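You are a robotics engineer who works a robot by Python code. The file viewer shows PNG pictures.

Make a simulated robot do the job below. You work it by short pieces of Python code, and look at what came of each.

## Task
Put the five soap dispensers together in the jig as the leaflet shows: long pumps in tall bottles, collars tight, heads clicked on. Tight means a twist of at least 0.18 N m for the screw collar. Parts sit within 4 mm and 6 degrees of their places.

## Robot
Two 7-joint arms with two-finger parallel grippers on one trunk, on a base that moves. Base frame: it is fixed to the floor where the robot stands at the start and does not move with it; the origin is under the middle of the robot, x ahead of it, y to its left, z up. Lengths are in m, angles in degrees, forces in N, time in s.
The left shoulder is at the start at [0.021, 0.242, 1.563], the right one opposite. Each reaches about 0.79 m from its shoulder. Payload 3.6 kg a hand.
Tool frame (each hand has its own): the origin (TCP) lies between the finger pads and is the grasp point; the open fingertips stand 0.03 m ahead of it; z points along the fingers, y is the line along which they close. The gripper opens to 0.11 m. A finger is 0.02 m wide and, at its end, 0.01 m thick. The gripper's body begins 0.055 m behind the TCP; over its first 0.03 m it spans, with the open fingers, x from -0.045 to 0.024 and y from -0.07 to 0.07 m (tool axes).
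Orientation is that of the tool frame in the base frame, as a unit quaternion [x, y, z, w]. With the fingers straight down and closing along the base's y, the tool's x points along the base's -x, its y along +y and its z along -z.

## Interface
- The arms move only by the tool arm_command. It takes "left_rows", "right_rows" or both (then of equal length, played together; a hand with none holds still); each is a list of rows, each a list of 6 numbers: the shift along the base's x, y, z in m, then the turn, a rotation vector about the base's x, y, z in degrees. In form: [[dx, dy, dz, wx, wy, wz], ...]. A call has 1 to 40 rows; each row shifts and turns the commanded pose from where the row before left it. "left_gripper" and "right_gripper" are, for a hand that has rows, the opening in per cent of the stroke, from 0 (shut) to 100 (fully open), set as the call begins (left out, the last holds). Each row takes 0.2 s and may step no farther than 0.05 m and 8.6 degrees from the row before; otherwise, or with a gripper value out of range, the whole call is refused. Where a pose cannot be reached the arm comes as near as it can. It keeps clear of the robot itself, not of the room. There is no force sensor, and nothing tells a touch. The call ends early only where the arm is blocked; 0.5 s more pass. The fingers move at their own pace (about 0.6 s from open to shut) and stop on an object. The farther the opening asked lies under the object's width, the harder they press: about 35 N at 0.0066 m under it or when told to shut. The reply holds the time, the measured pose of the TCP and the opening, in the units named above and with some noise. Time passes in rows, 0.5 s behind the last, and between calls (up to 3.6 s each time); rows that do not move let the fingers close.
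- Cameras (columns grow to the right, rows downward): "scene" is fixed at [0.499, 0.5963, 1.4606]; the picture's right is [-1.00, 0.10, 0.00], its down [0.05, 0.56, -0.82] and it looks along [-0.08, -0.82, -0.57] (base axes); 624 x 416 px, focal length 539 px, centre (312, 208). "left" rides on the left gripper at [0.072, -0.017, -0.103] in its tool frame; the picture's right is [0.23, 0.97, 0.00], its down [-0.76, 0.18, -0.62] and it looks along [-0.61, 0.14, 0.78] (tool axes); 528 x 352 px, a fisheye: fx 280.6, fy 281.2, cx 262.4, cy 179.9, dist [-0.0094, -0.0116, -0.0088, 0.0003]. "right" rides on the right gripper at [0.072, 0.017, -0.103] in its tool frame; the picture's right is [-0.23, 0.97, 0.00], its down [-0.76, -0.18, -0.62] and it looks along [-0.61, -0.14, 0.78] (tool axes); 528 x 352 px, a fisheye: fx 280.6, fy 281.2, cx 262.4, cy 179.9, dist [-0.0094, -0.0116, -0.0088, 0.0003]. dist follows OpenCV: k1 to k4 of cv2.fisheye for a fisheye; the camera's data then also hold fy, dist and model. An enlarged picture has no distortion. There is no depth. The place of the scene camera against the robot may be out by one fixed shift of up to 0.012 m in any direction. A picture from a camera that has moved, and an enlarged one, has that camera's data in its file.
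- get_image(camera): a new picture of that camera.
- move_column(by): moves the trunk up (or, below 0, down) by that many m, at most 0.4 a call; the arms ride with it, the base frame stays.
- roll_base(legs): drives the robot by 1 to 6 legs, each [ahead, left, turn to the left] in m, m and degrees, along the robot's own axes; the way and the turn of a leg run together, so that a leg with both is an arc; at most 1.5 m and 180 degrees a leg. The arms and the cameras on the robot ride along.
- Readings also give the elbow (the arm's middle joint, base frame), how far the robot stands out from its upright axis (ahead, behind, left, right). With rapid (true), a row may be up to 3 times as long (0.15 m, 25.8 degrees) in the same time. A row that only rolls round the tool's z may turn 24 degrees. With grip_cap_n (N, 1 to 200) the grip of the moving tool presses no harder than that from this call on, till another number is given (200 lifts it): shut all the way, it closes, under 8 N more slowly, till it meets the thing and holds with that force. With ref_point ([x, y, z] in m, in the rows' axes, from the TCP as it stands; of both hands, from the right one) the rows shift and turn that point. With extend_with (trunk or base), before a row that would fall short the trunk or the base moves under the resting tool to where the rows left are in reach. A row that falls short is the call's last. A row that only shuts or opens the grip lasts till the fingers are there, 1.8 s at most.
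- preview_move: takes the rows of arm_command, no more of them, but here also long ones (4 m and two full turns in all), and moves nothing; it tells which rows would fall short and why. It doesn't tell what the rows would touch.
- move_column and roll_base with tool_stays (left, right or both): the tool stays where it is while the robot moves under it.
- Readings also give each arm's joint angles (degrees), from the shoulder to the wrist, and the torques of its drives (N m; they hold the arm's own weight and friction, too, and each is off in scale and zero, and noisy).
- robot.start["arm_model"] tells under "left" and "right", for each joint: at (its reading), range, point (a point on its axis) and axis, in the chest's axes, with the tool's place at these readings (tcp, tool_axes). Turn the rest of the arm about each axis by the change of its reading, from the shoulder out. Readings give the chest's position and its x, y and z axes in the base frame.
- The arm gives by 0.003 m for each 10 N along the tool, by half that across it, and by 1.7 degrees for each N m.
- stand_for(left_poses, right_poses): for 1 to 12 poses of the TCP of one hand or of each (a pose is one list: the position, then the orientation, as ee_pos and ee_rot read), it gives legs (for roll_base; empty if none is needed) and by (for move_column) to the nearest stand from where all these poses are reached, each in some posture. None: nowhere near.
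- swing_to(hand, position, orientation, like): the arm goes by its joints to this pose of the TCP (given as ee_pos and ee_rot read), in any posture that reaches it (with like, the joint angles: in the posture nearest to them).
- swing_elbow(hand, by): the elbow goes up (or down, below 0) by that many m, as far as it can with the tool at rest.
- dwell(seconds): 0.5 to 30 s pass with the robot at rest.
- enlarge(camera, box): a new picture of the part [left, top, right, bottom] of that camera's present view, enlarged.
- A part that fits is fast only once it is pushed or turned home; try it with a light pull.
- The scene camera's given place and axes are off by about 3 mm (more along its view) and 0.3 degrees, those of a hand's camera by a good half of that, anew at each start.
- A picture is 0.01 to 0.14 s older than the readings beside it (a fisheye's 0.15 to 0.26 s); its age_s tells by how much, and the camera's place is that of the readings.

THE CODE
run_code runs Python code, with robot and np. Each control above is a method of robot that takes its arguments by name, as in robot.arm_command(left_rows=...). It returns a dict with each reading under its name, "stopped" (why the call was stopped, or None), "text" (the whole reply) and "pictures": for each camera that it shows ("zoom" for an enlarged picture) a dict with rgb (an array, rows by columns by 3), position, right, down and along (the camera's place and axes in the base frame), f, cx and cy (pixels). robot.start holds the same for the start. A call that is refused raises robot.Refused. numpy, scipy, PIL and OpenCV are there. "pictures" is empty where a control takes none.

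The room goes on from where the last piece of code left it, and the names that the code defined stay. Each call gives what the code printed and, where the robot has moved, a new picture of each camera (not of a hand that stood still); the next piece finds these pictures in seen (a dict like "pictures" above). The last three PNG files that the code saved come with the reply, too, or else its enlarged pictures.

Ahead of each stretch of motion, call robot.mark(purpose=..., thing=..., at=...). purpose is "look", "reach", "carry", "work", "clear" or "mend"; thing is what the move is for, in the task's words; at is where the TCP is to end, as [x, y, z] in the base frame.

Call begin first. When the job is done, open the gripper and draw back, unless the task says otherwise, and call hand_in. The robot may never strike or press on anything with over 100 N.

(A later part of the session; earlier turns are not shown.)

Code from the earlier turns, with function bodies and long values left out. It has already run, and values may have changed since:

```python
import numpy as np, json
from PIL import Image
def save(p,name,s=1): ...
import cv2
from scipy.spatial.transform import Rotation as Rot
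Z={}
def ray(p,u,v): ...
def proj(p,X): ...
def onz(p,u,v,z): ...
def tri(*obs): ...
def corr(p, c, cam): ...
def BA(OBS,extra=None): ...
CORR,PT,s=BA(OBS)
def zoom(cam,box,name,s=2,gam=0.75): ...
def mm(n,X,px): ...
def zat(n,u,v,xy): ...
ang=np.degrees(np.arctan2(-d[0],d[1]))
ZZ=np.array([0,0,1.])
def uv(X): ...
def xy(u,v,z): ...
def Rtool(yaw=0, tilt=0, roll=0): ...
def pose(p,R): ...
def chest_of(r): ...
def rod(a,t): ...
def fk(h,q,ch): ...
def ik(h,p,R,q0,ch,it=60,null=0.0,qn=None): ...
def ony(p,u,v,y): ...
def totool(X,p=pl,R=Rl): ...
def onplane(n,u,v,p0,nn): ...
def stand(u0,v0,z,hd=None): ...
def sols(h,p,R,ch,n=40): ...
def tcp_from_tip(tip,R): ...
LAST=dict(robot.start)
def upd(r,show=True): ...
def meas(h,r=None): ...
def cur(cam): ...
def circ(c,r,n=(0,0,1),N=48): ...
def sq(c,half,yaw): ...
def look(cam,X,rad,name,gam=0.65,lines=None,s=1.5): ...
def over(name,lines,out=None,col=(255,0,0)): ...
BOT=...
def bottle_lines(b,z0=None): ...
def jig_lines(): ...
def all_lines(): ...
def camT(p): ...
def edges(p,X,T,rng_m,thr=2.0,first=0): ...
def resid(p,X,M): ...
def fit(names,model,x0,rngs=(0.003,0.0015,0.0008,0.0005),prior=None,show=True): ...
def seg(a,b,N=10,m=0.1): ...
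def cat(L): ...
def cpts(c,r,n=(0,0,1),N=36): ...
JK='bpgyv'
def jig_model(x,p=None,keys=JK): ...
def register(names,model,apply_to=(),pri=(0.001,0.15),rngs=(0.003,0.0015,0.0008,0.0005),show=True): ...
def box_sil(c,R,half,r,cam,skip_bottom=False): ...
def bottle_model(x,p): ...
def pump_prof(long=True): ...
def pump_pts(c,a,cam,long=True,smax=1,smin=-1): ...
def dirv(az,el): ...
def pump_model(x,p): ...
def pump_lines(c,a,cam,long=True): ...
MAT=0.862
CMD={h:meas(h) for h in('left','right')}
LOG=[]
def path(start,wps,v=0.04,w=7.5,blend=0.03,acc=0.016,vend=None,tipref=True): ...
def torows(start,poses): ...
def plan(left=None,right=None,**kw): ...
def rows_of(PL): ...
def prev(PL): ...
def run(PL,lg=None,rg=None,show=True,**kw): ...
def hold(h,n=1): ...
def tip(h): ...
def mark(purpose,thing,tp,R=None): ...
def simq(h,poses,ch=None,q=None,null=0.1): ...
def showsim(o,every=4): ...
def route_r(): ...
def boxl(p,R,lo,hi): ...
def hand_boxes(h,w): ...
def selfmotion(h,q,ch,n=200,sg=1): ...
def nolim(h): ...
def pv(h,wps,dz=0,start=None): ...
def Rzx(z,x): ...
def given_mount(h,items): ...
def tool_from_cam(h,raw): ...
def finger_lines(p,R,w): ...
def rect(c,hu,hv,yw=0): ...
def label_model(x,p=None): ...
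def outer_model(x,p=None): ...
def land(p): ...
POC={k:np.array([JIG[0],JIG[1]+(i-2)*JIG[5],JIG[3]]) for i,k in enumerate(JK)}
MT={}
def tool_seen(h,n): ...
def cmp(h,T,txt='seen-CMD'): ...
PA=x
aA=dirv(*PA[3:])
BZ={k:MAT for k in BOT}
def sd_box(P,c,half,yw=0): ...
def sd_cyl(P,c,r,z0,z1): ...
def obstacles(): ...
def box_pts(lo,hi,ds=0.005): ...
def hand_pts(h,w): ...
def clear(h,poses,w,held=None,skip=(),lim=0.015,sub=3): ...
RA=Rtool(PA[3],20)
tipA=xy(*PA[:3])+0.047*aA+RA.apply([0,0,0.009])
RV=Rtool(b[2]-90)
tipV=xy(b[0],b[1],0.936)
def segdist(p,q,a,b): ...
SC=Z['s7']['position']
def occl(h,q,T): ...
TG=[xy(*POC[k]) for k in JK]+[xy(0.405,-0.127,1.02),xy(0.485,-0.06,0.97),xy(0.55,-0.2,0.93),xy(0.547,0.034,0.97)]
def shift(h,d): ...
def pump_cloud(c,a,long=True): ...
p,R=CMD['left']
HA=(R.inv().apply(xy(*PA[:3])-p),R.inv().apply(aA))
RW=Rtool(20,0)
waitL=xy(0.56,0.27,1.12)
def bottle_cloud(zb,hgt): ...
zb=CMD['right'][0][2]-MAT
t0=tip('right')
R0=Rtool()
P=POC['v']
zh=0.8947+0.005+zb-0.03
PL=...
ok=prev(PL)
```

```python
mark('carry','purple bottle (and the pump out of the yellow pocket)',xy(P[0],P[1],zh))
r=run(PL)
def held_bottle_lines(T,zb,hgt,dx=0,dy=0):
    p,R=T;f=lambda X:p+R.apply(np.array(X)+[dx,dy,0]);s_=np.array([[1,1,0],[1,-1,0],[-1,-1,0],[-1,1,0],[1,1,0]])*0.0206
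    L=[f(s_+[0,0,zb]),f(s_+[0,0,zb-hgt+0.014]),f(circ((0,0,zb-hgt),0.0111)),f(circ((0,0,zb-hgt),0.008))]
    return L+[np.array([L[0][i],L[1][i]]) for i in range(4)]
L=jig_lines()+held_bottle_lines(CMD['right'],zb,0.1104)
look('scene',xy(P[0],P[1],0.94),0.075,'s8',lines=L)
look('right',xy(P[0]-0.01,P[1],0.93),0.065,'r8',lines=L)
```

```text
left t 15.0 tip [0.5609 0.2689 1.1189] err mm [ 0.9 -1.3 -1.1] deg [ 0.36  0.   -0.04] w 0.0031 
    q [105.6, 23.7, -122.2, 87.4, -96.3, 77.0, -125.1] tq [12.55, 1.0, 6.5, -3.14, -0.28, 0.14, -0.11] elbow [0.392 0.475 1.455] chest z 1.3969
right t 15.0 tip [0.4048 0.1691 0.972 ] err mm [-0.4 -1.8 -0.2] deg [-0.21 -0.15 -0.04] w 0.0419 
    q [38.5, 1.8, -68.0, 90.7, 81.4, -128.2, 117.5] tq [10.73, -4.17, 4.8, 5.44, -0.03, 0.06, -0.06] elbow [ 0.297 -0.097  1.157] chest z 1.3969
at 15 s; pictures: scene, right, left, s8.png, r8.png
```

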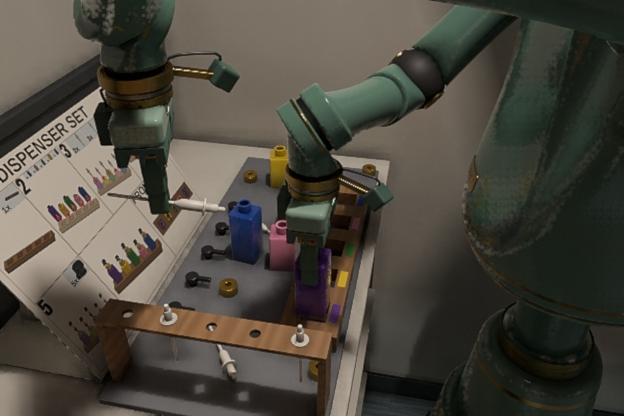

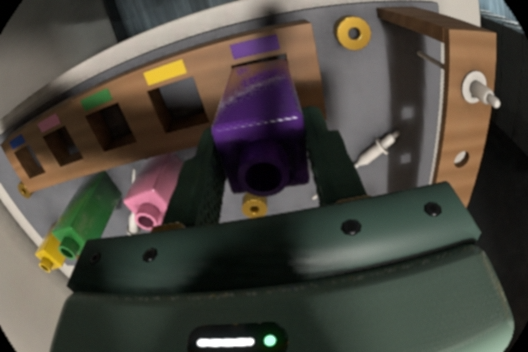

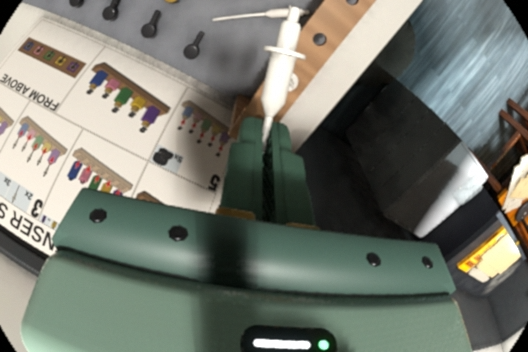

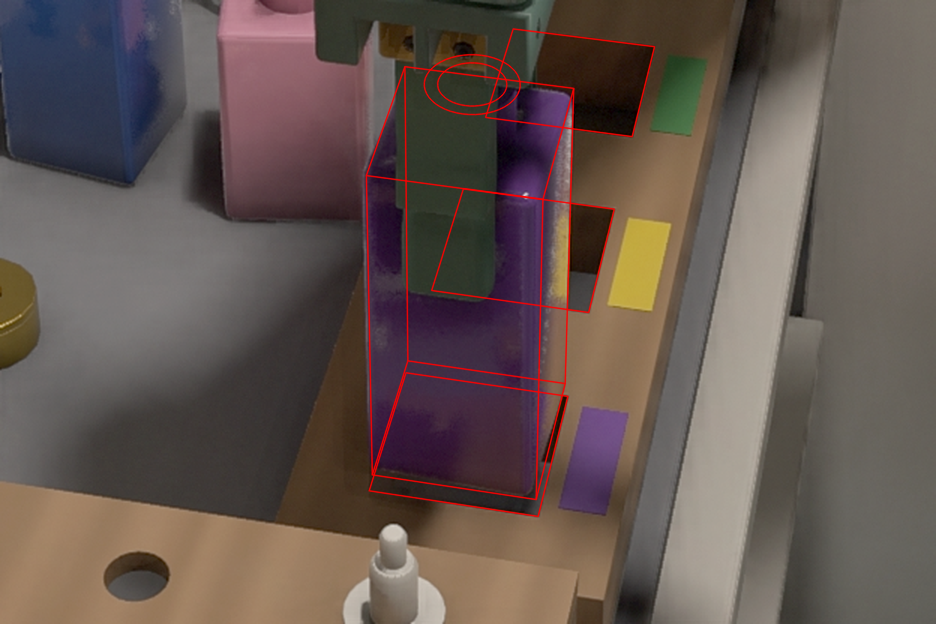

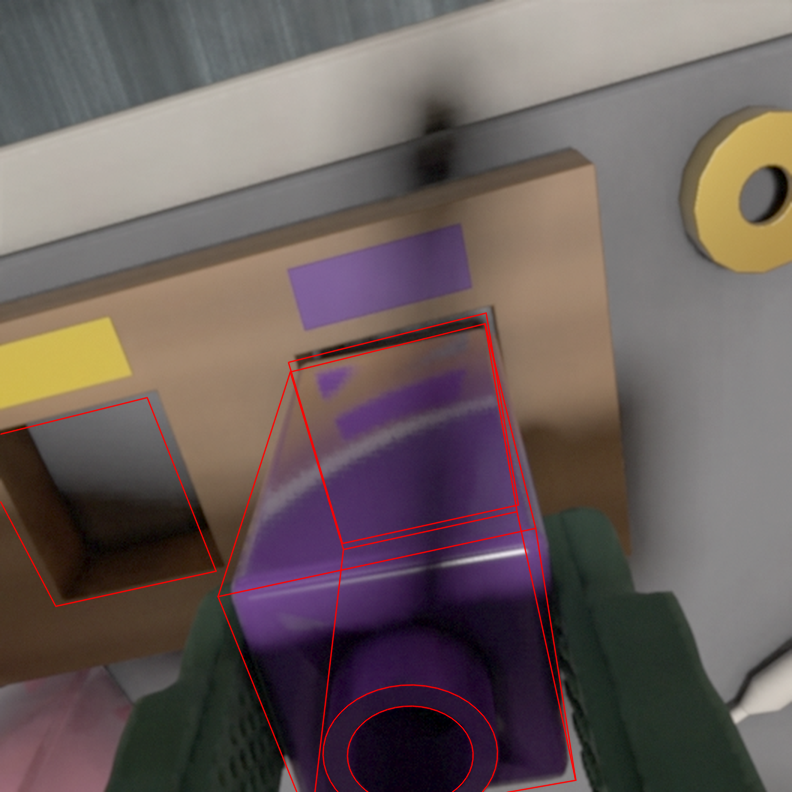

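```python
look('scene',xy(P[0],P[1],0.905),0.036,'s9',s=2,gam=0.5)
look('right',xy(P[0]-0.02,P[1],0.90),0.036,'r9',s=2,gam=0.6)
look('right',xy(P[0]-0.005,P[1]-0.11,0.895),0.06,'r10');look('right',xy(P[0],P[1],1.0),0.03,'r11',gam=0.45,s=2)
EMPTY='bpgy'
register(['r8','r9','r10'],land,['r11'],pri=(0.0015,0.2))
T=tool_seen('right','r8');cmp('right',T)
def held_model(hgt):
    def m(x,p):
        c=xy(*x[:3]);R=Rot.from_rotvec(xy(*np.radians(x[3:6])))*Rot.from_euler('z',ang,degrees=True);n=R.apply(ZZ);hs=hgt-0.014
        return cat([cpts(c+n*hgt,0.0111,n),cpts(c+n*hgt,0.008,n),box_sil(c+n*hs/2,R,[x[6],x[6],hs/2],0.002,p['position'])])
    return m
x=fit(['s8','s9','r9','r11'],held_model(0.1104),[P[0],P[1],0.9,0,0,0,0.0207],rngs=(0.0012,0.0007,0.0004),prior=[0.002,0.002,0.002,0.5,0.5,0.5,0.0005])
print('offset mm',(x[:2]-P[:2])*1000)
def dots(n,out=None):
    im=np.array(Image.open(n+'.png'));s=Z[n]['s']
    for nn,i,M,Q in fit.D:
        if nn==n:
            for q in Q: cv2.circle(im,tuple(np.round((q+0.5)*s-0.5).astype(int)),2,(0,255,0),-1)
    Image.fromarray(im).save((out or n)+'.png')
for n in('s9','r9','r11'): over(n,jig_lines());dots(n)
```

```text
reg ['r8', 'r9', 'r10'] [-0.12  2.78 -0.68] [ 0.274 -0.338 -0.088] n 358 med 0.06
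seen-CMD right tip mm [-0.24 -1.13  2.95] deg [-0.29  0.22 -0.28]
fit ['s8', 's9', 'r9', 'r11'] [ 0.4057  0.1701  0.8986 -0.1276  0.0839 -2.8188  0.0207] n 228 inl 0.82 med 0.10mm
offset mm [ 0.6439 -0.8925]
at 15 s; pictures: s9.png, r9.png, r11.png
```

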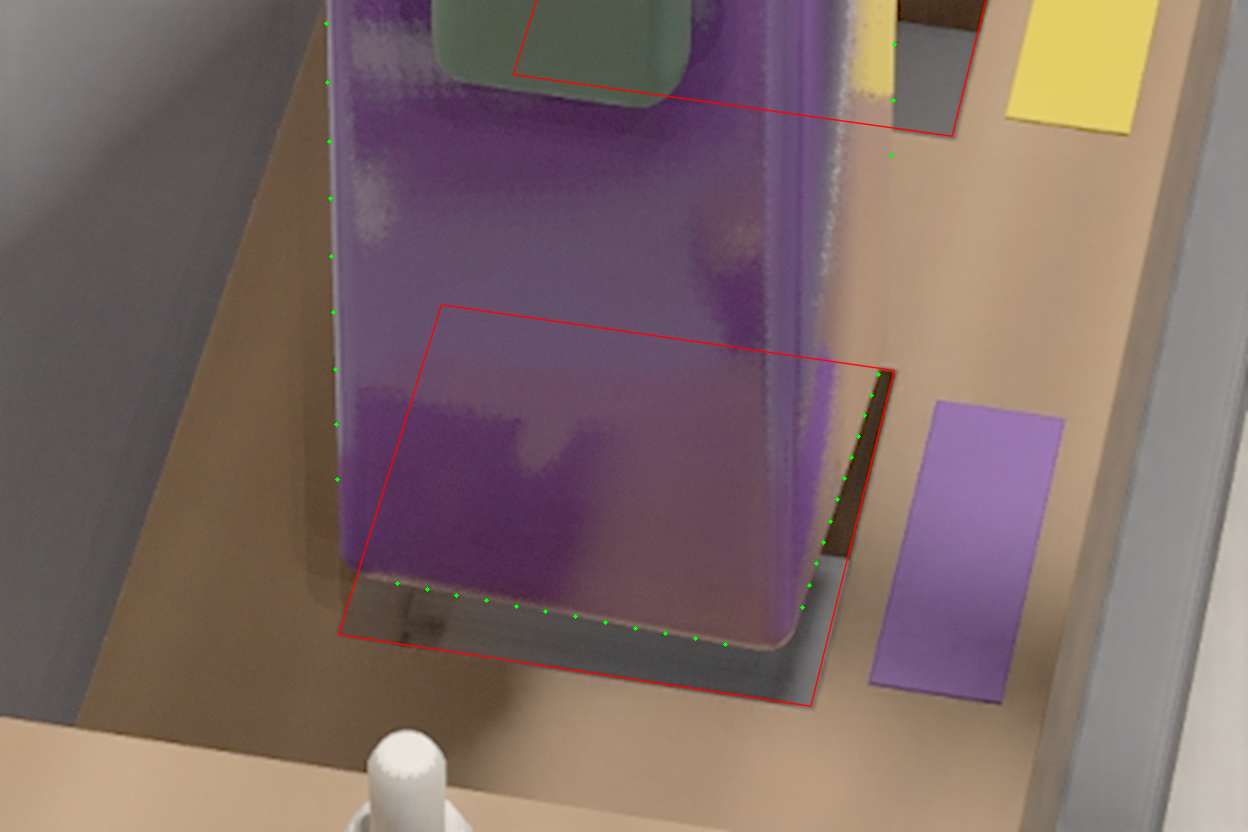

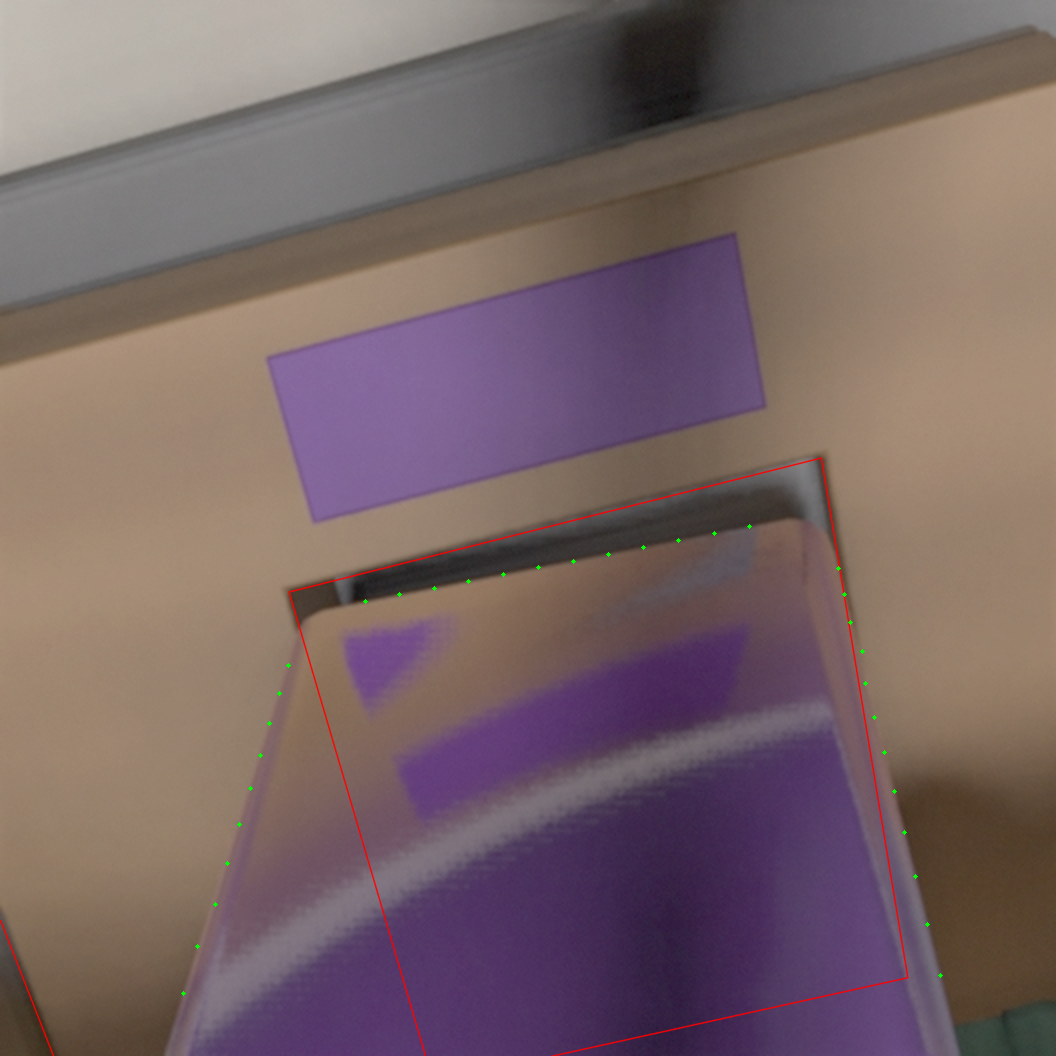

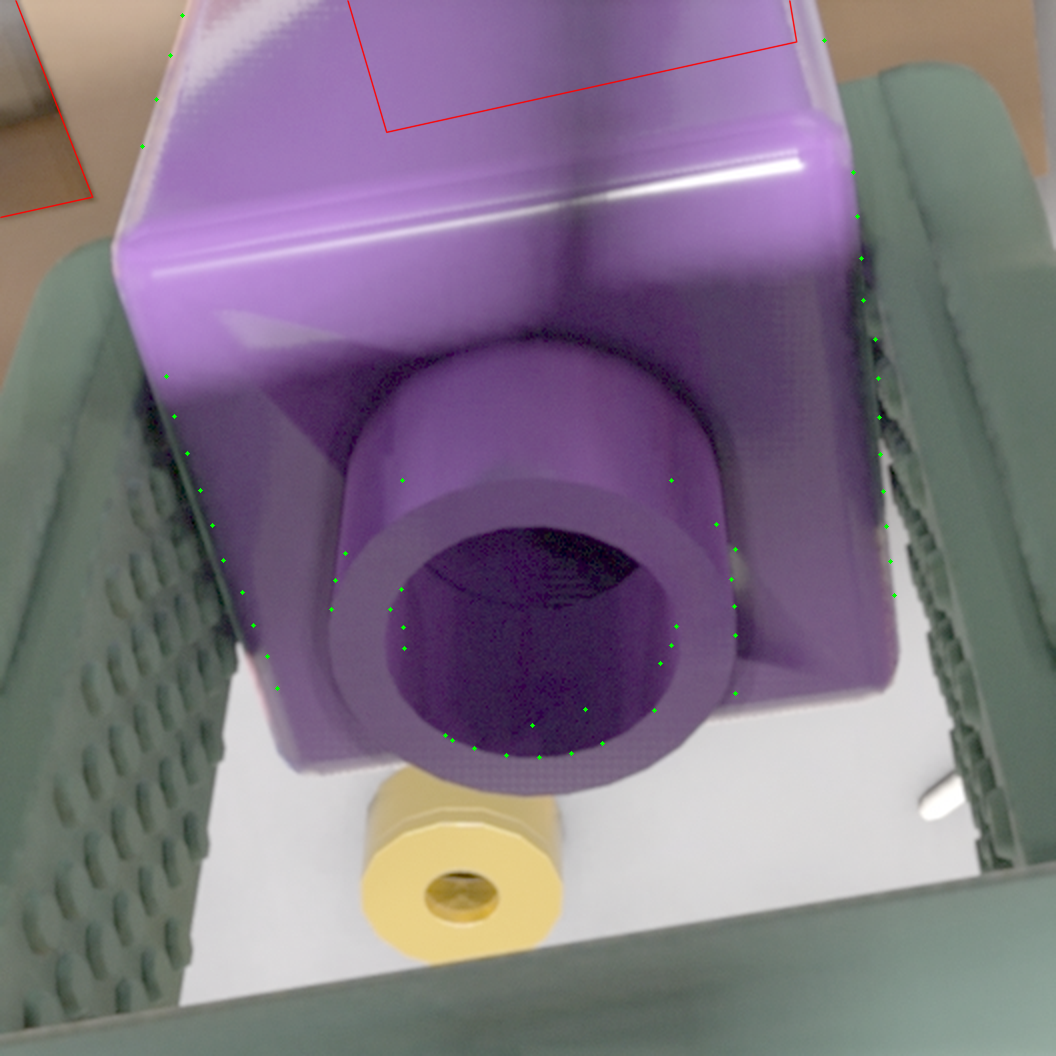

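```python
print(uv(zat('r11',533,636,xy(*x[:3]))),[uv(onz('r11',533,636,z)) for z in(1.008,1.009,1.01)])
def held_model(hgt):
    def m(x,p):
        c=xy(*x[:3]);R=Rot.from_rotvec(xy(*np.radians(x[3:6])))*Rot.from_euler('z',ang,degrees=True);n=R.apply(ZZ);hs=hgt-0.014+x[7]
        return cat([cpts(c+n*(hgt+x[8]),0.0111,n),cpts(c+n*(hgt+x[8]),0.008,n),box_sil(c+n*hs/2,R,[x[6],x[6],hs/2],0.002,p['position'])])
    return m
x=fit(['s8','s9','r9','r11'],held_model(0.1104),[*x[:6],0.0207,0,0],rngs=(0.002,0.0012,0.0007,0.0004),prior=[0.002,0.002,0.002,0.5,0.5,2,0.0005,0.002,0.002])
print('offset mm',(x[:2]-P[:2])*1000)
for n in('s8','r11'): over(n,jig_lines());dots(n)
```

```text
[0.4058 0.1703 1.0117] [array([0.4085, 0.1696, 1.008 ]), array([0.4078, 0.1698, 1.009 ]), array([0.407, 0.17 , 1.01 ])]
fit ['s8', 's9', 'r9', 'r11'] [ 0.4057  0.1703  0.8988  0.0067  0.1648 -2.8919  0.0207  0.0006 -0.0004] n 238 inl 0.82 med 0.11mm
offset mm [ 0.6149 -0.7688]
at 15 s; pictures: s8.png, r11.png
```

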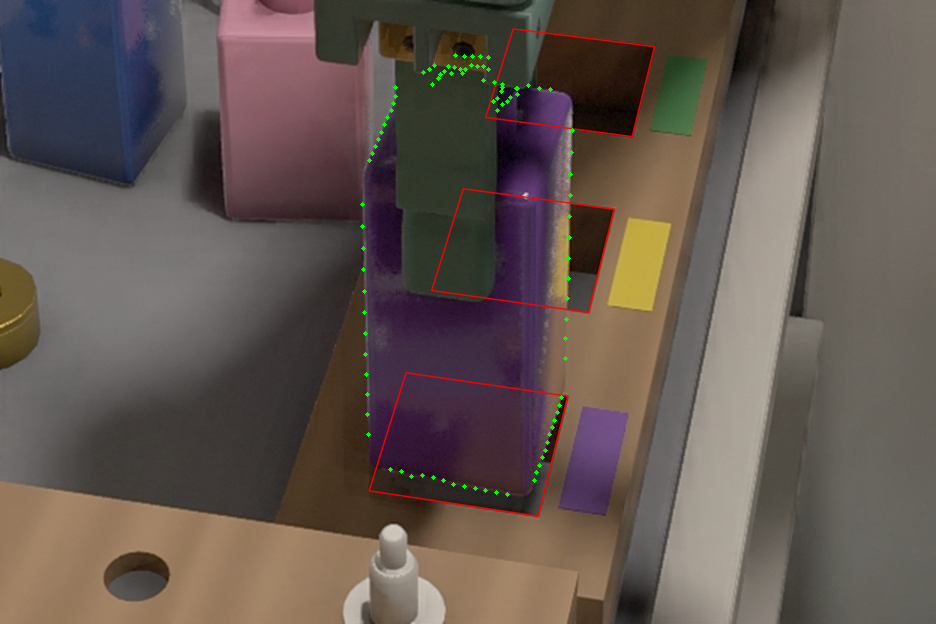

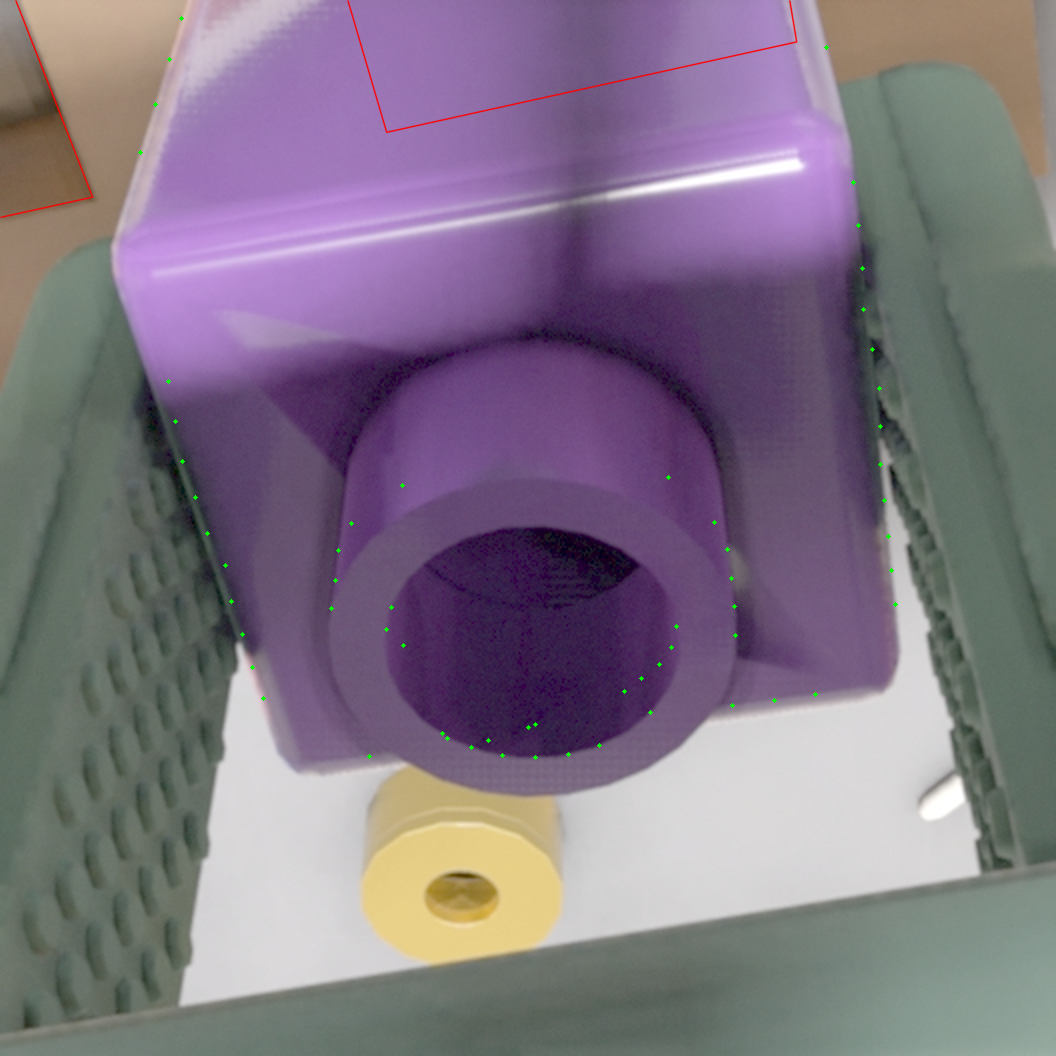

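```python
def rz(a): return Rot.from_euler('z',a,degrees=True)
t0=tip('right');Rc=rz(2.9)*CMD['right'][1];t1=t0+xy(P[0]-x[0],P[1]-x[1],0)
dzb=x[2]-0.8947
PL=plan(right=[(t1-0.001*ZZ,Rc,0.008),(t1-(dzb+0.007)*ZZ,Rc,0.004)],blend=0.002,w=3)
mark('carry','purple bottle',t1-(dzb+0.0254)*ZZ)
if prev(PL): r=run(PL)
look('scene',xy(P[0],P[1],0.92),0.06,'s9',gam=0.5,lines=jig_lines())
look('right',xy(P[0]-0.02,P[1],0.90),0.036,'r9',gam=0.6)
```

```text
preview {'right': 8} every row is in reach
right t 16.9 tip [0.4038 0.1718 0.9618] err mm [-0.7  0.1  0.7] deg [-0.11 -0.02 -0.39] w 0.0416 
    q [37.9, 1.7, -68.7, 89.2, 78.9, -125.5, 112.7] tq [10.58, -4.74, 4.1, 5.76, 0.14, 0.08, 0.06] elbow [ 0.294 -0.095  1.154] chest z 1.3969
at 17 s; pictures: scene, right, s9.png, r9.png
```

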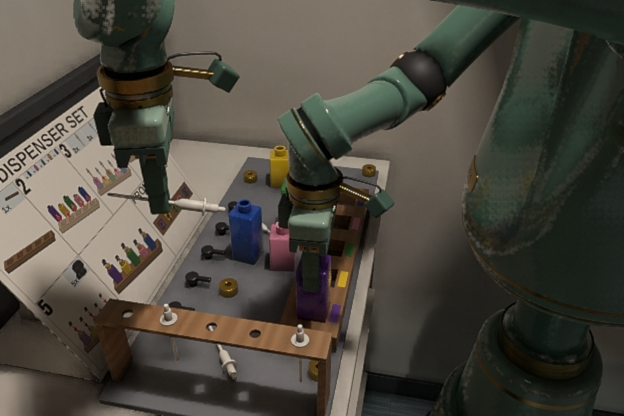

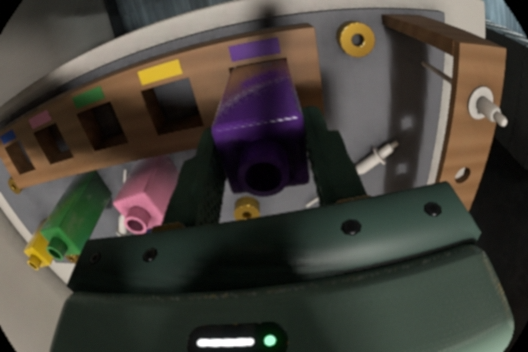

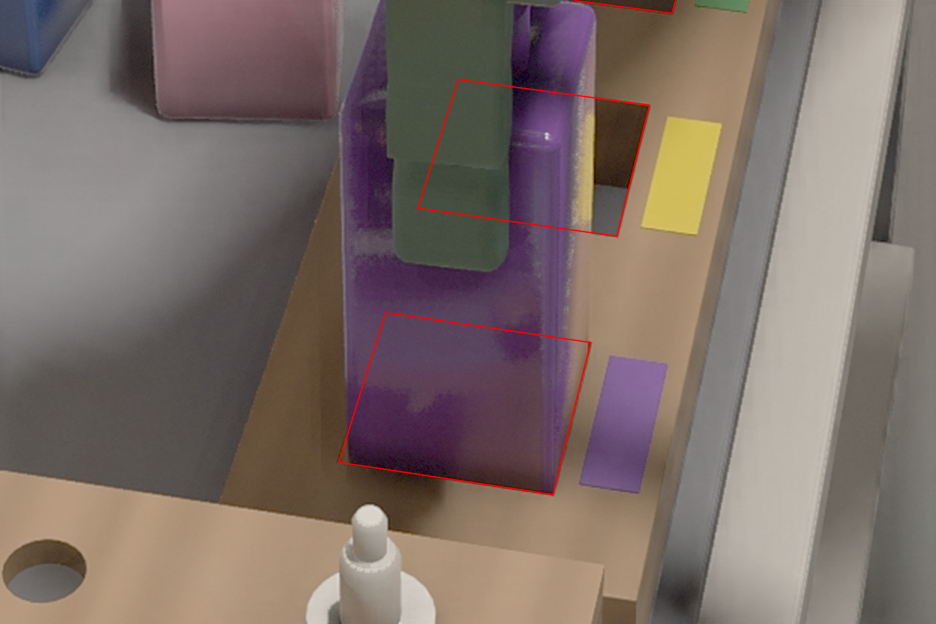

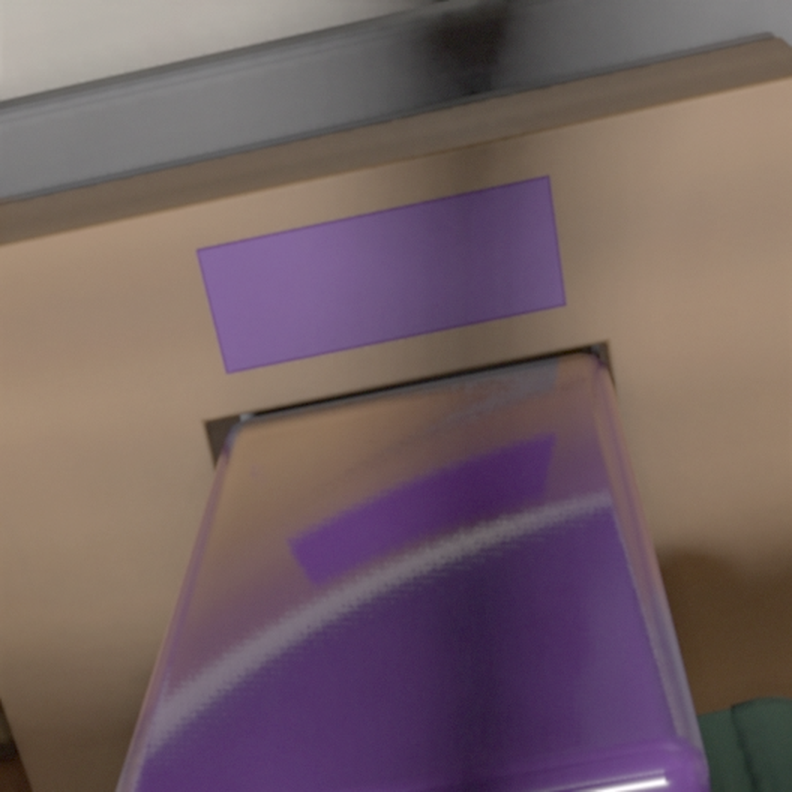

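```python
FLOOR=0.8693
t2=tip('right')-0.0198*ZZ
PL=plan(right=[(t2,Rc,0.008)]);r=run(PL)
look('scene',xy(P[0],P[1],0.94),0.07,'s9',gam=0.5,lines=jig_lines()+bottle_lines([P[0],P[1],0,0.1104],FLOOR))
def bottle_lines(b,z0=None):
    z0=MAT if z0 is None else z0
    u,v,yw,h=b;L=[circ(xy(u,v,z0+h),0.0111),circ(xy(u,v,z0+h),0.008),sq(xy(u,v,z0+h-0.014),0.0206,yw),sq(xy(u,v,z0),0.0206,yw)]
    return L+[np.array([L[2][i],L[3][i]]) for i in range(4)]
def all_lines(): return jig_lines()+sum([bottle_lines(BOT[k],BZ[k]) for k in BOT],[])
BOT['v']=[P[0],P[1],0,0.1104];BZ['v']=FLOOR
b=BOT['y'];RY=Rtool(b[2])
mark('clear','purple bottle',t2+0.05*ZZ)
r=run(hold('right'),rg=56)
PL=plan(right=[(xy(P[0]+0.003,P[1],0.997),Rc,0.03),(xy(0.50,-0.08,0.997),Rtool(8)),(xy(b[0],b[1]+0.02,0.99),RY),(xy(b[0],b[1],0.96),RY)])
ok=prev(PL);c=clear('right',PL['right'],56)
if ok and min([d for d,i in c.values()]+[1])>0.003:
    mark('reach','yellow bottle',xy(b[0],b[1],0.9085));r=run(PL)
    look('scene',xy(0.47,-0.03,0.93),0.16,'s7',lines=all_lines());look('right',xy(b[0],b[1],0.91),0.05,'rY',lines=all_lines())
```

```text
right t 17.8 tip [0.404  0.1711 0.9422] err mm [-0.6 -0.6  0.9] deg [-0.21 -0.15 -0.39] w 0.0416 
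    q [36.7, 1.4, -69.3, 86.4, 74.9, -121.1, 108.9] tq [10.09, -3.98, 3.49, 5.07, 0.09, 0.2, -0.08] elbow [ 0.29  -0.094  1.15 ] chest z 1.397
right t 18.3 tip [0.4037 0.1722 0.9408] err mm [-0.9  0.5 -0.5] deg [-0.32 -0.17 -0.39] w 0.0558 
    q [36.7, 1.4, -69.4, 86.1, 74.6, -120.7, 108.6] tq [10.47, -4.19, 4.45, 5.35, 0.06, 0.06, -0.05] elbow [ 0.285 -0.092  1.148] chest z 1.3969
preview {'right': 15} every row is in reach
clear right {'fing-Bv': (np.float64(6.1), 0)}
right t 21.9 tip [ 0.5508 -0.2088  0.9612] err mm [ 0.3 -0.1  1.2] deg [ 0.03 -0.11 -0.32] w 0.0558 
    q [36.9, 36.6, -37.2, 76.4, 83.2, -110.3, 42.6] tq [12.94, 6.38, 5.41, 4.52, -0.04, -0.03, 0.04] elbow [ 0.269 -0.283  1.198] chest z 1.397
at 22 s; pictures: scene, right, s9.png, s7.png, rY.png
```

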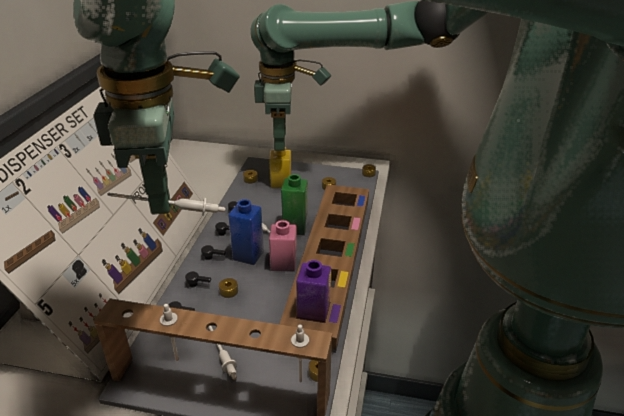

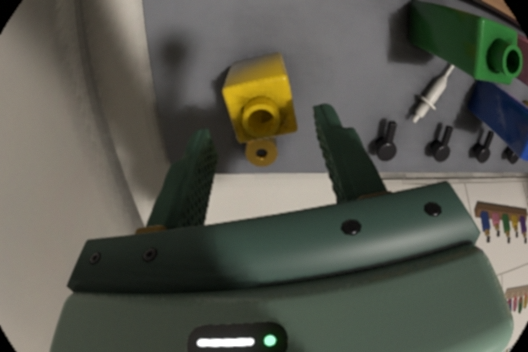

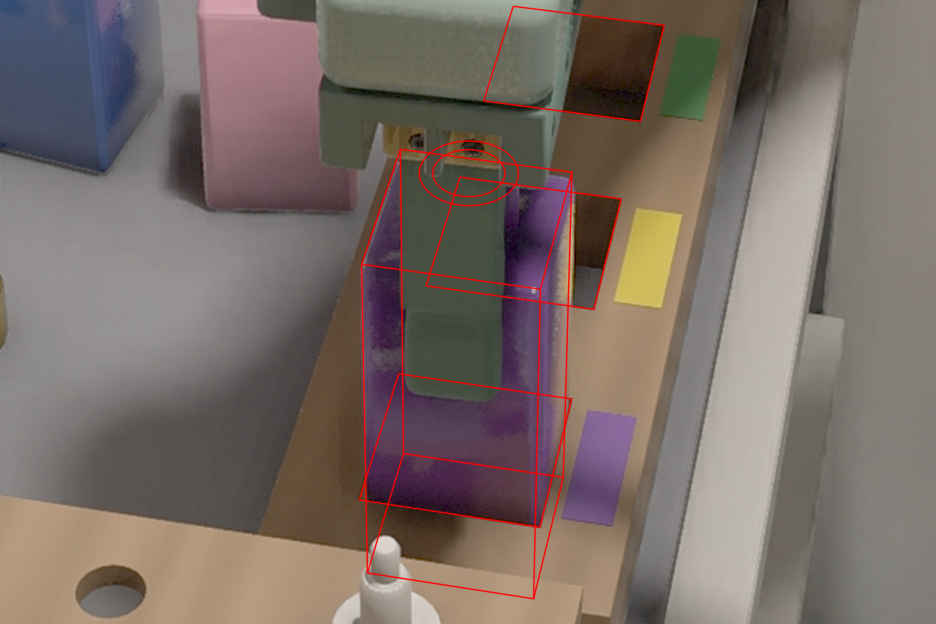

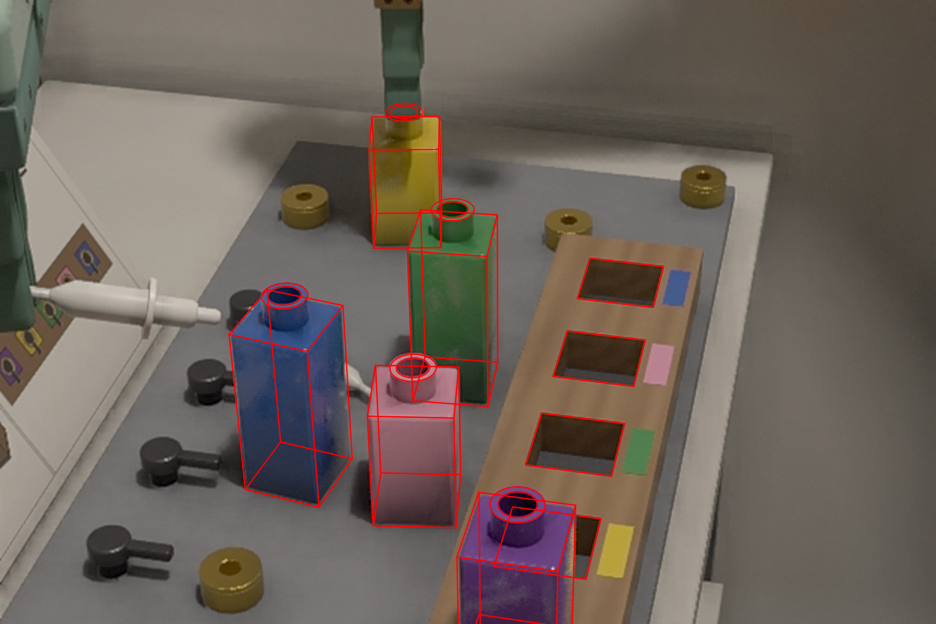

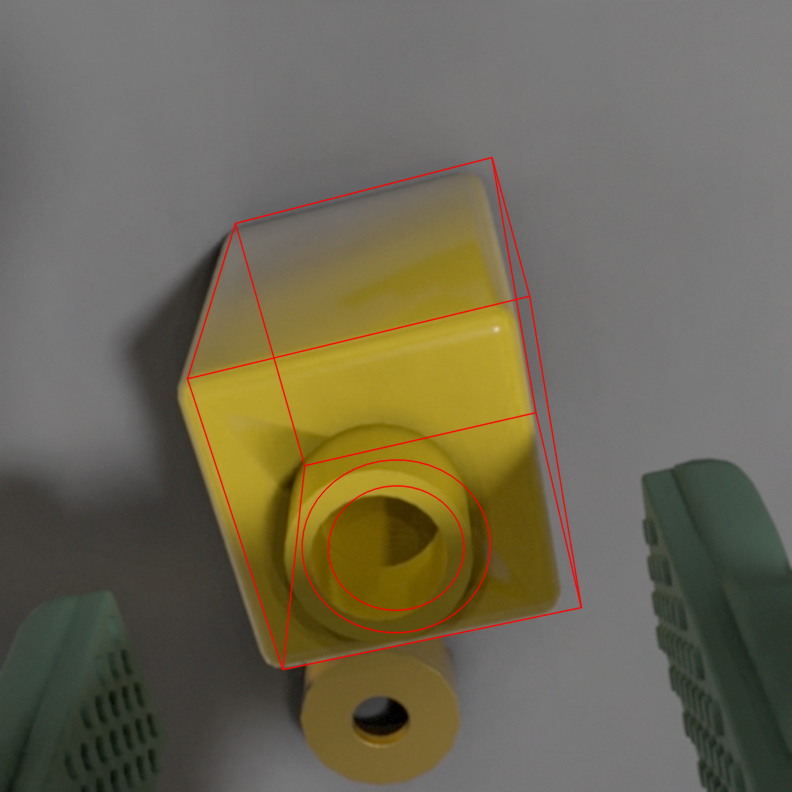

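```python
def posed(p,h,T):
    q=dict(p);q['position']=T[0]+T[1].apply(MT[h][0]);M=(T[1]*MT[h][1]).as_matrix();q['right'],q['down'],q['along']=M.T;return q
def look(cam,X,rad,name,gam=0.65,lines=None,s=1.5):
    p=cur(cam)
    if cam!='scene': p=posed(p,cam,CMD[cam])
    X=np.array(X);d=X-p['position'];P=proj(p,circ(X,rad,d,16))
    H,W=p['rgb'].shape[:2];b=[max(0,P[:,0].min()),max(0,P[:,1].min()),min(W,P[:,0].max()+1),min(H,P[:,1].max()+1)]
    r=robot.enlarge(camera=cam,box=[int(x) for x in b]);z=dict(r['pictures']['zoom']);z['s']=s;z['cam']=cam;Z[name+'_raw']=z
    z=corr(z,CORR[cam],cam) if cam=='scene' else posed(z,cam,CMD[cam])
    z['gam']=gam;z['tool']={h:meas(h) for h in('left','right')};z['cmd']=dict(CMD);Z[name]=z
    if lines is not None: over(name,lines)
Z['rY']=posed(Z['rY'],'right',CMD['right'])
x0=[b[0],b[1],b[2],0.862,0.9305,0.9446,0.0206]
pb=[0.005,0.005,10,0.0002,0.0005,0.0002,0.0001]
xb=fit(['rY'],bottle_model,x0,rngs=(0.002,0.0012,0.0007,0.0004),prior=pb)
xb2=fit(['rY'],bottle_model,x0,rngs=(0.002,0.0012,0.0007,0.0004),prior=[0.005,0.005,10,0.003,0.003,0.003,0.0001])
over('rY',bottle_lines([*xb[:3],0.0826]));dots('rY')
E=np.array([uv(np.array(L[h+'_ee_pos'])-c[0]) for h,c,L in LOG if h=='right'][-6:]);print(E*1000)
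```

```text
fit ['rY'] [ 0.5516 -0.2095 12.3901  0.8621  0.9286  0.9437  0.0206] n 151 inl 0.97 med 0.05mm
fit ['rY'] [ 0.5515 -0.2095 12.3987  0.8625  0.9287  0.9439  0.0206] n 151 inl 0.98 med 0.05mm
[[-0.3438 -0.0877 -2.2   ]
 [-0.356  -1.7922 -0.2   ]
 [-0.6652  0.0839  0.6561]
 [-0.5536 -0.6143  0.8561]
 [-0.9087  0.5319 -0.5439]
 [ 0.3347 -0.097   1.2   ]]
at 22 s; pictures: rY.png
```

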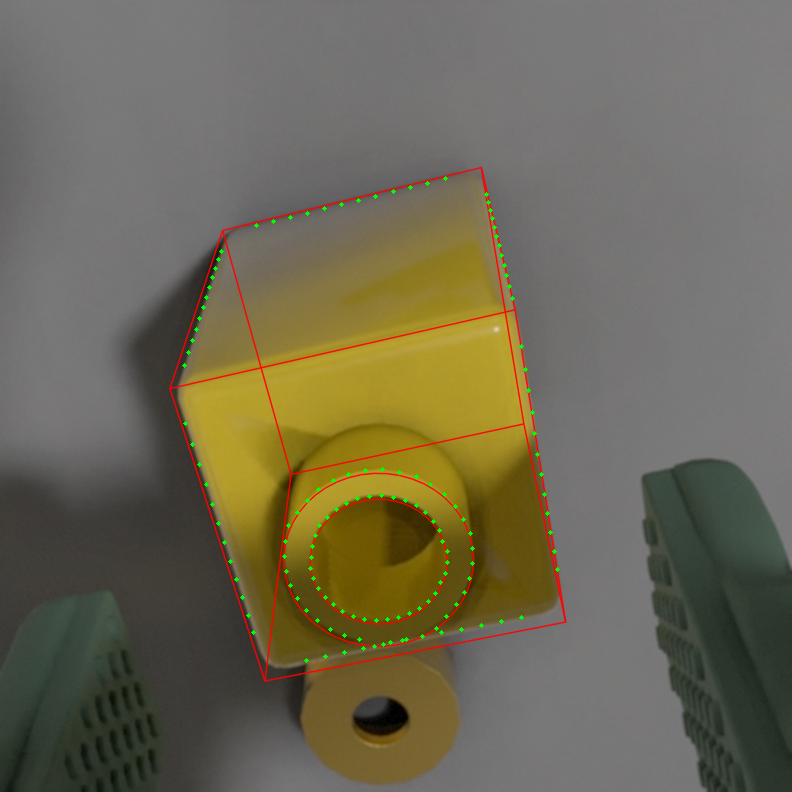

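```python
def safe(PL,ws,held={},skip=(),m=0.002,ign=()):
    ok=prev(PL)
    for h in PL:
        c=clear(h,PL[h],ws[h],held.get(h),skip)
        if min([d for k,(d,i) in c.items() if k[0]+'-'+k[1] not in ign]+[1])<m: ok=False
    if not ok: print('NOT SAFE - not run')
    return ok
def held_model(hgt):
    def m(x,p):
        c=xy(*x[:3]);R=Rot.from_rotvec(xy(*np.radians(x[3:6])))*Rot.from_euler('z',ang,degrees=True);n=R.apply(ZZ);hs=hgt-0.015
        return cat([cpts(c+n*hgt,0.0111,n),cpts(c+n*hgt,0.008,n),box_sil(c+n*hs/2,R,[0.0206,0.0206,hs/2],0.002,p['position'])])
    return m
HG={'v':0.1102,'g':0.1102,'b':0.1102,'y':0.0822,'p':0.0822}
def grab_bottle(k,xb,via):
    global EMPTY
    R=Rtool(xb[2]);zg=MAT+HG[k]-0.015-0.021;tg=xy(xb[0],xb[1],zg)
    PL=plan(right=[(tg,R,0.025)])
    if not safe(PL,{'right':56}): return False
    mark('reach',NAME[k]+' bottle',tg);run(PL,show=False);r=run(hold('right'),rg=0)
    if not 0.039<r['right_grip_width']<0.044: print('grip?');return False
    P=POC[k];zh=zg+0.8947-MAT+0.004;zb=zg+0.03-MAT
    PL=plan(right=[(tg+0.03*ZZ,R,0.025)]+[(xy(u,v,zh+0.008),Rtool(yw)) for u,v,yw in via]+[(xy(P[0],P[1],zh+0.006),R0),(xy(P[0],P[1],zh),R0,0.012)],blend=0.025)
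    if not safe(PL,{'right':42},{'right':bottle_cloud(zb,HG[k]-0.015)},skip=('B'+k,),m=0.001,ign=('held-mat',)): return False
    mark('carry',NAME[k]+' bottle',xy(P[0],P[1],zh-0.0294));run(PL);return True
def check_bottle(k):
    P=POC[k]
    look('scene',xy(P[0],P[1],0.94),0.07,'s8',gam=0.5)
    look('right',xy(P[0]-0.02,P[1],0.90),0.036,'r9',gam=0.6);look('right',xy(P[0],P[1],0.9+HG[k]-0.01),0.03,'r11',gam=0.5)
    ns=['r9']
    for j,dv in enumerate((-0.1,0.1)):
        if -0.17<P[1]+dv<0.22: look('right',xy(P[0]-0.01,P[1]+dv,0.895),0.06,'r1%d'%(j+2));ns.append('r1%d'%(j+2))
    xh=fit(['r9','r11'],held_model(HG[k]),[P[0],P[1],0.8987,0,0,0],rngs=(0.002,0.0012,0.0007,0.0004),prior=[0.003,0.003,0.002,0.3,0.3,3])
    print('in CMD frame, mm',(xh[:2]-P[:2])*1000)
    register(ns,land,['r11'],pri=(0.001,0.1));cmp('right',tool_seen('right','r9'))
    x=fit(['s8','r9','r11'],held_model(HG[k]),xh,rngs=(0.0015,0.001,0.0007,0.0004),prior=[0.003,0.003,0.002,0.3,0.3,3])
    print('offset mm',(x[:2]-P[:2])*1000,'yaw',x[5])
    for n in('s8','r9'): over(n,jig_lines());dots(n)
    return x
NAME={'v':'purple','g':'green','b':'blue','y':'yellow','p':'pink'}
EMPTY='bpg'
if grab_bottle('y',xb,[(0.43,-0.155,4),(0.41,-0.11,0)]): x=check_bottle('y')
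```

```text
preview {'right': 4} every row is in reach
clear right {'fing-By': (np.float64(6.3), 3)}
right t 24.5 tip [ 0.5512 -0.2101  0.9085] err mm [-0.4 -0.6  0.3] deg [0.   0.   0.01] w 0.0412 
    q [35.8, 32.5, -38.1, 66.4, 75.4, -99.8, 33.5] tq [13.47, 5.33, 4.8, 4.44, -0.02, -0.02, -0.01] elbow [ 0.272 -0.265  1.186] chest z 1.397
preview {'right': 14} every row is in reach
clear right {'held-mat': (np.float64(3.2), 0), 'held-jig': (np.float64(4.0), 13)}
right t 27.8 tip [0.4039 0.0964 0.9464] err mm [-1.3 -0.1  1.5] deg [ 0.28 -0.31 -0.15] w 0.0412 
    q [29.0, 11.7, -59.7, 99.0, 75.5, -127.6, 108.0] tq [10.12, -2.87, 4.01, 5.1, -0.08, 0.02, -0.03] elbow [ 0.259 -0.151  1.13 ] chest z 1.3975
fit ['r9', 'r11'] [0.4052 0.097  0.8985 0.2137 0.0826 0.0706] n 155 inl 0.96 med 0.05mm
in CMD frame, mm [0.0857 0.6296]
reg ['r9', 'r12', 'r13'] [ 0.18  0.89 -2.75] [-0.13  -0.194  0.344] n 293 med 0.06
seen-CMD right tip mm [-0.74 -0.01  2.88] deg [ 0.03 -0.14 -0.39]
fit ['s8', 'r9', 'r11'] [ 0.4044  0.097   0.901   0.2852  0.2321 -0.6791] n 225 inl 0.87 med 0.09mm
offset mm [-0.7451  0.6441] yaw -0.6791199299427362
at 28 s; pictures: scene, right, s8.png, r9.png
```

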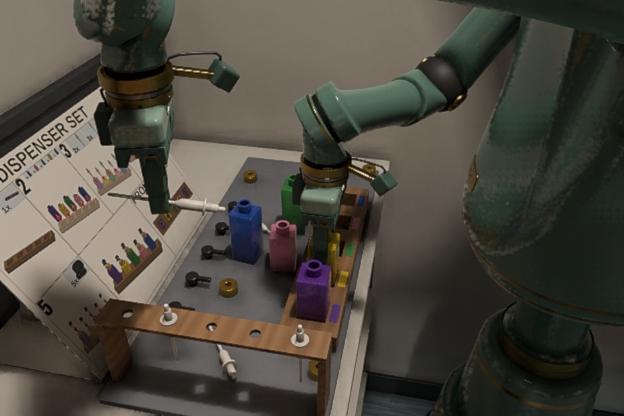

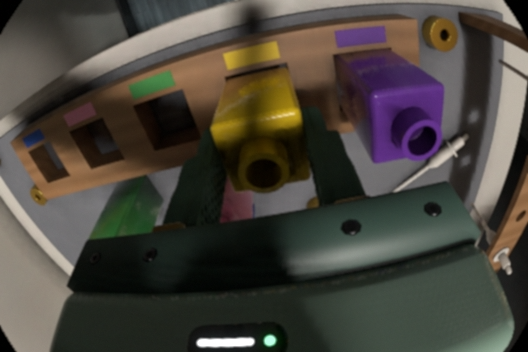

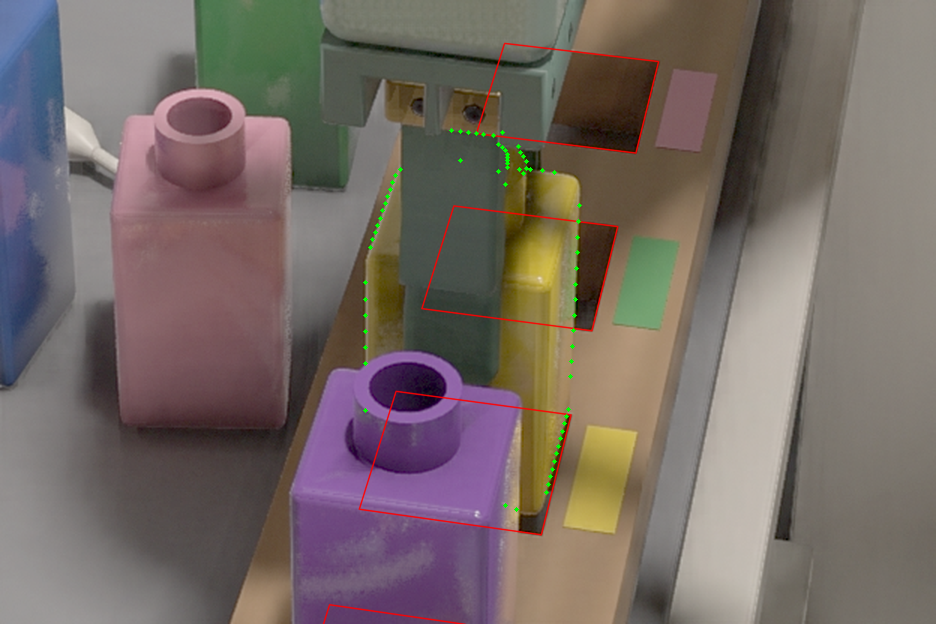

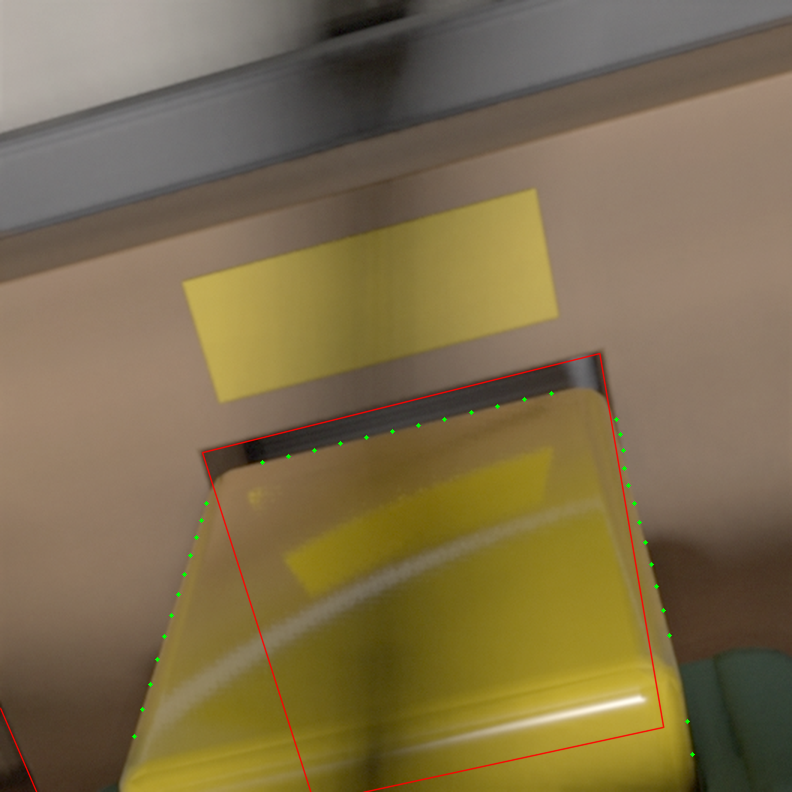

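```python
def insert_bottle(k,x):
    P=POC[k];t0=tip('right');Rc=rz(-x[5]*0.8)*CMD['right'][1];t1=t0+xy(P[0]-x[0],P[1]-x[1],0);dzb=min(max(x[2]-0.8947,0.004),0.0055)
    PL=plan(right=[(t1-0.001*ZZ,Rc,0.008),(t1-(dzb+0.010)*ZZ,Rc,0.005)],blend=0.002,w=3)
    if not prev(PL): return False
    r=run(PL);e=np.array(r['right_ee_pos'])[2]-CMD['right'][0][2]
    if e>0.004 or r['stopped']: print('JAM?',e);return False
    r=run(plan(right=[(t1-(dzb+0.0254+0.001)*ZZ,Rc,0.009)]))
    e=np.array(r['right_ee_pos'])[2]-CMD['right'][0][2]
    if e>0.005 or r['stopped']: print('JAM?',e);return False
    BOT[k]=[P[0],P[1],0,HG[k]];BZ[k]=FLOOR
    mark('clear',NAME[k]+' bottle',tip('right')+0.05*ZZ);run(hold('right'),rg=56,show=False);return True
def hover_bottle(k,via):
    b=BOT[k];R=Rtool(b[2]);zt=MAT+HG[k]+0.012;t0=uv(tip('right'))
    PL=plan(right=[(xy(t0[0]+0.002,t0[1],via[0][2]),CMD['right'][1],0.03)]+[(xy(*p),R) for p in via[1:]]+[(xy(b[0],b[1],zt),R)],blend=0.025)
    if not safe(PL,{'right':56}): return None
    mark('reach',NAME[k]+' bottle',xy(b[0],b[1],zt-0.048));run(PL)
    look('scene',xy(0.47,-0.01,0.93),0.16,'s7',lines=all_lines());look('right',xy(b[0],b[1],MAT+HG[k]-0.03),0.05,'rY')
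    zn=MAT+HG[k]-0.0005
    xb=fit(['rY'],bottle_model,[b[0],b[1],b[2],0.862,zn-0.015,zn,0.0206],rngs=(0.002,0.0012,0.0007,0.0004),prior=[0.005,0.005,10,0.002,0.002,0.002,0.0001])
    print('map',np.array(b));over('rY',bottle_lines([*xb[:3],HG[k]],xb[5]-HG[k]));dots('rY');return xb
if insert_bottle('y',x): xb=hover_bottle('g',[(0,0,0.992),(0.475,-0.04,0.994)])
```

```text
preview {'right': 4} every row is in reach
right t 29.0 tip [0.4052 0.0968 0.9292] err mm [-0.7  1.  -0.2] deg [ 0.15 -0.21 -0.35] w 0.0412 
    q [28.4, 11.7, -60.1, 96.3, 72.2, -123.3, 103.8] tq [9.97, -2.18, 4.09, 5.4, -0.18, 0.02, -0.05] elbow [ 0.255 -0.153  1.129] chest z 1.3975
right t 29.9 tip [0.4047 0.0967 0.9149] err mm [-1.2  0.9  1.9] deg [ 0.02 -0.11 -0.35] w 0.0412 
    q [27.9, 11.4, -60.6, 93.8, 69.3, -119.6, 101.0] tq [8.75, -0.36, 3.28, 3.59, -0.34, -0.06, -0.09] elbow [ 0.251 -0.149  1.125] chest z 1.3976
preview {'right': 9} every row is in reach
clear right {'fing-Bv': (np.float64(10.6), 0), 'fing-By': (np.float64(6.7), 0)}
right t 33.0 tip [ 0.4851 -0.061   0.9842] err mm [-0.7 -0.6  0. ] deg [-0.22 -0.04 -0.3 ] w 0.0564 
    q [31.4, 27.6, -42.2, 99.3, 86.9, -129.3, 85.0] tq [11.49, 1.94, 4.75, 5.12, -0.05, -0.11, 0.03] elbow [ 0.26  -0.239  1.162] chest z 1.3975
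fit ['rY'] [ 0.4878 -0.0606  5.8776  0.8614  0.9567  0.9714  0.0205] n 146 inl 0.94 med 0.04mm
map [ 0.4858 -0.0603  4.542   0.1104]
at 33 s; pictures: scene, right, s7.png, rY.png
```

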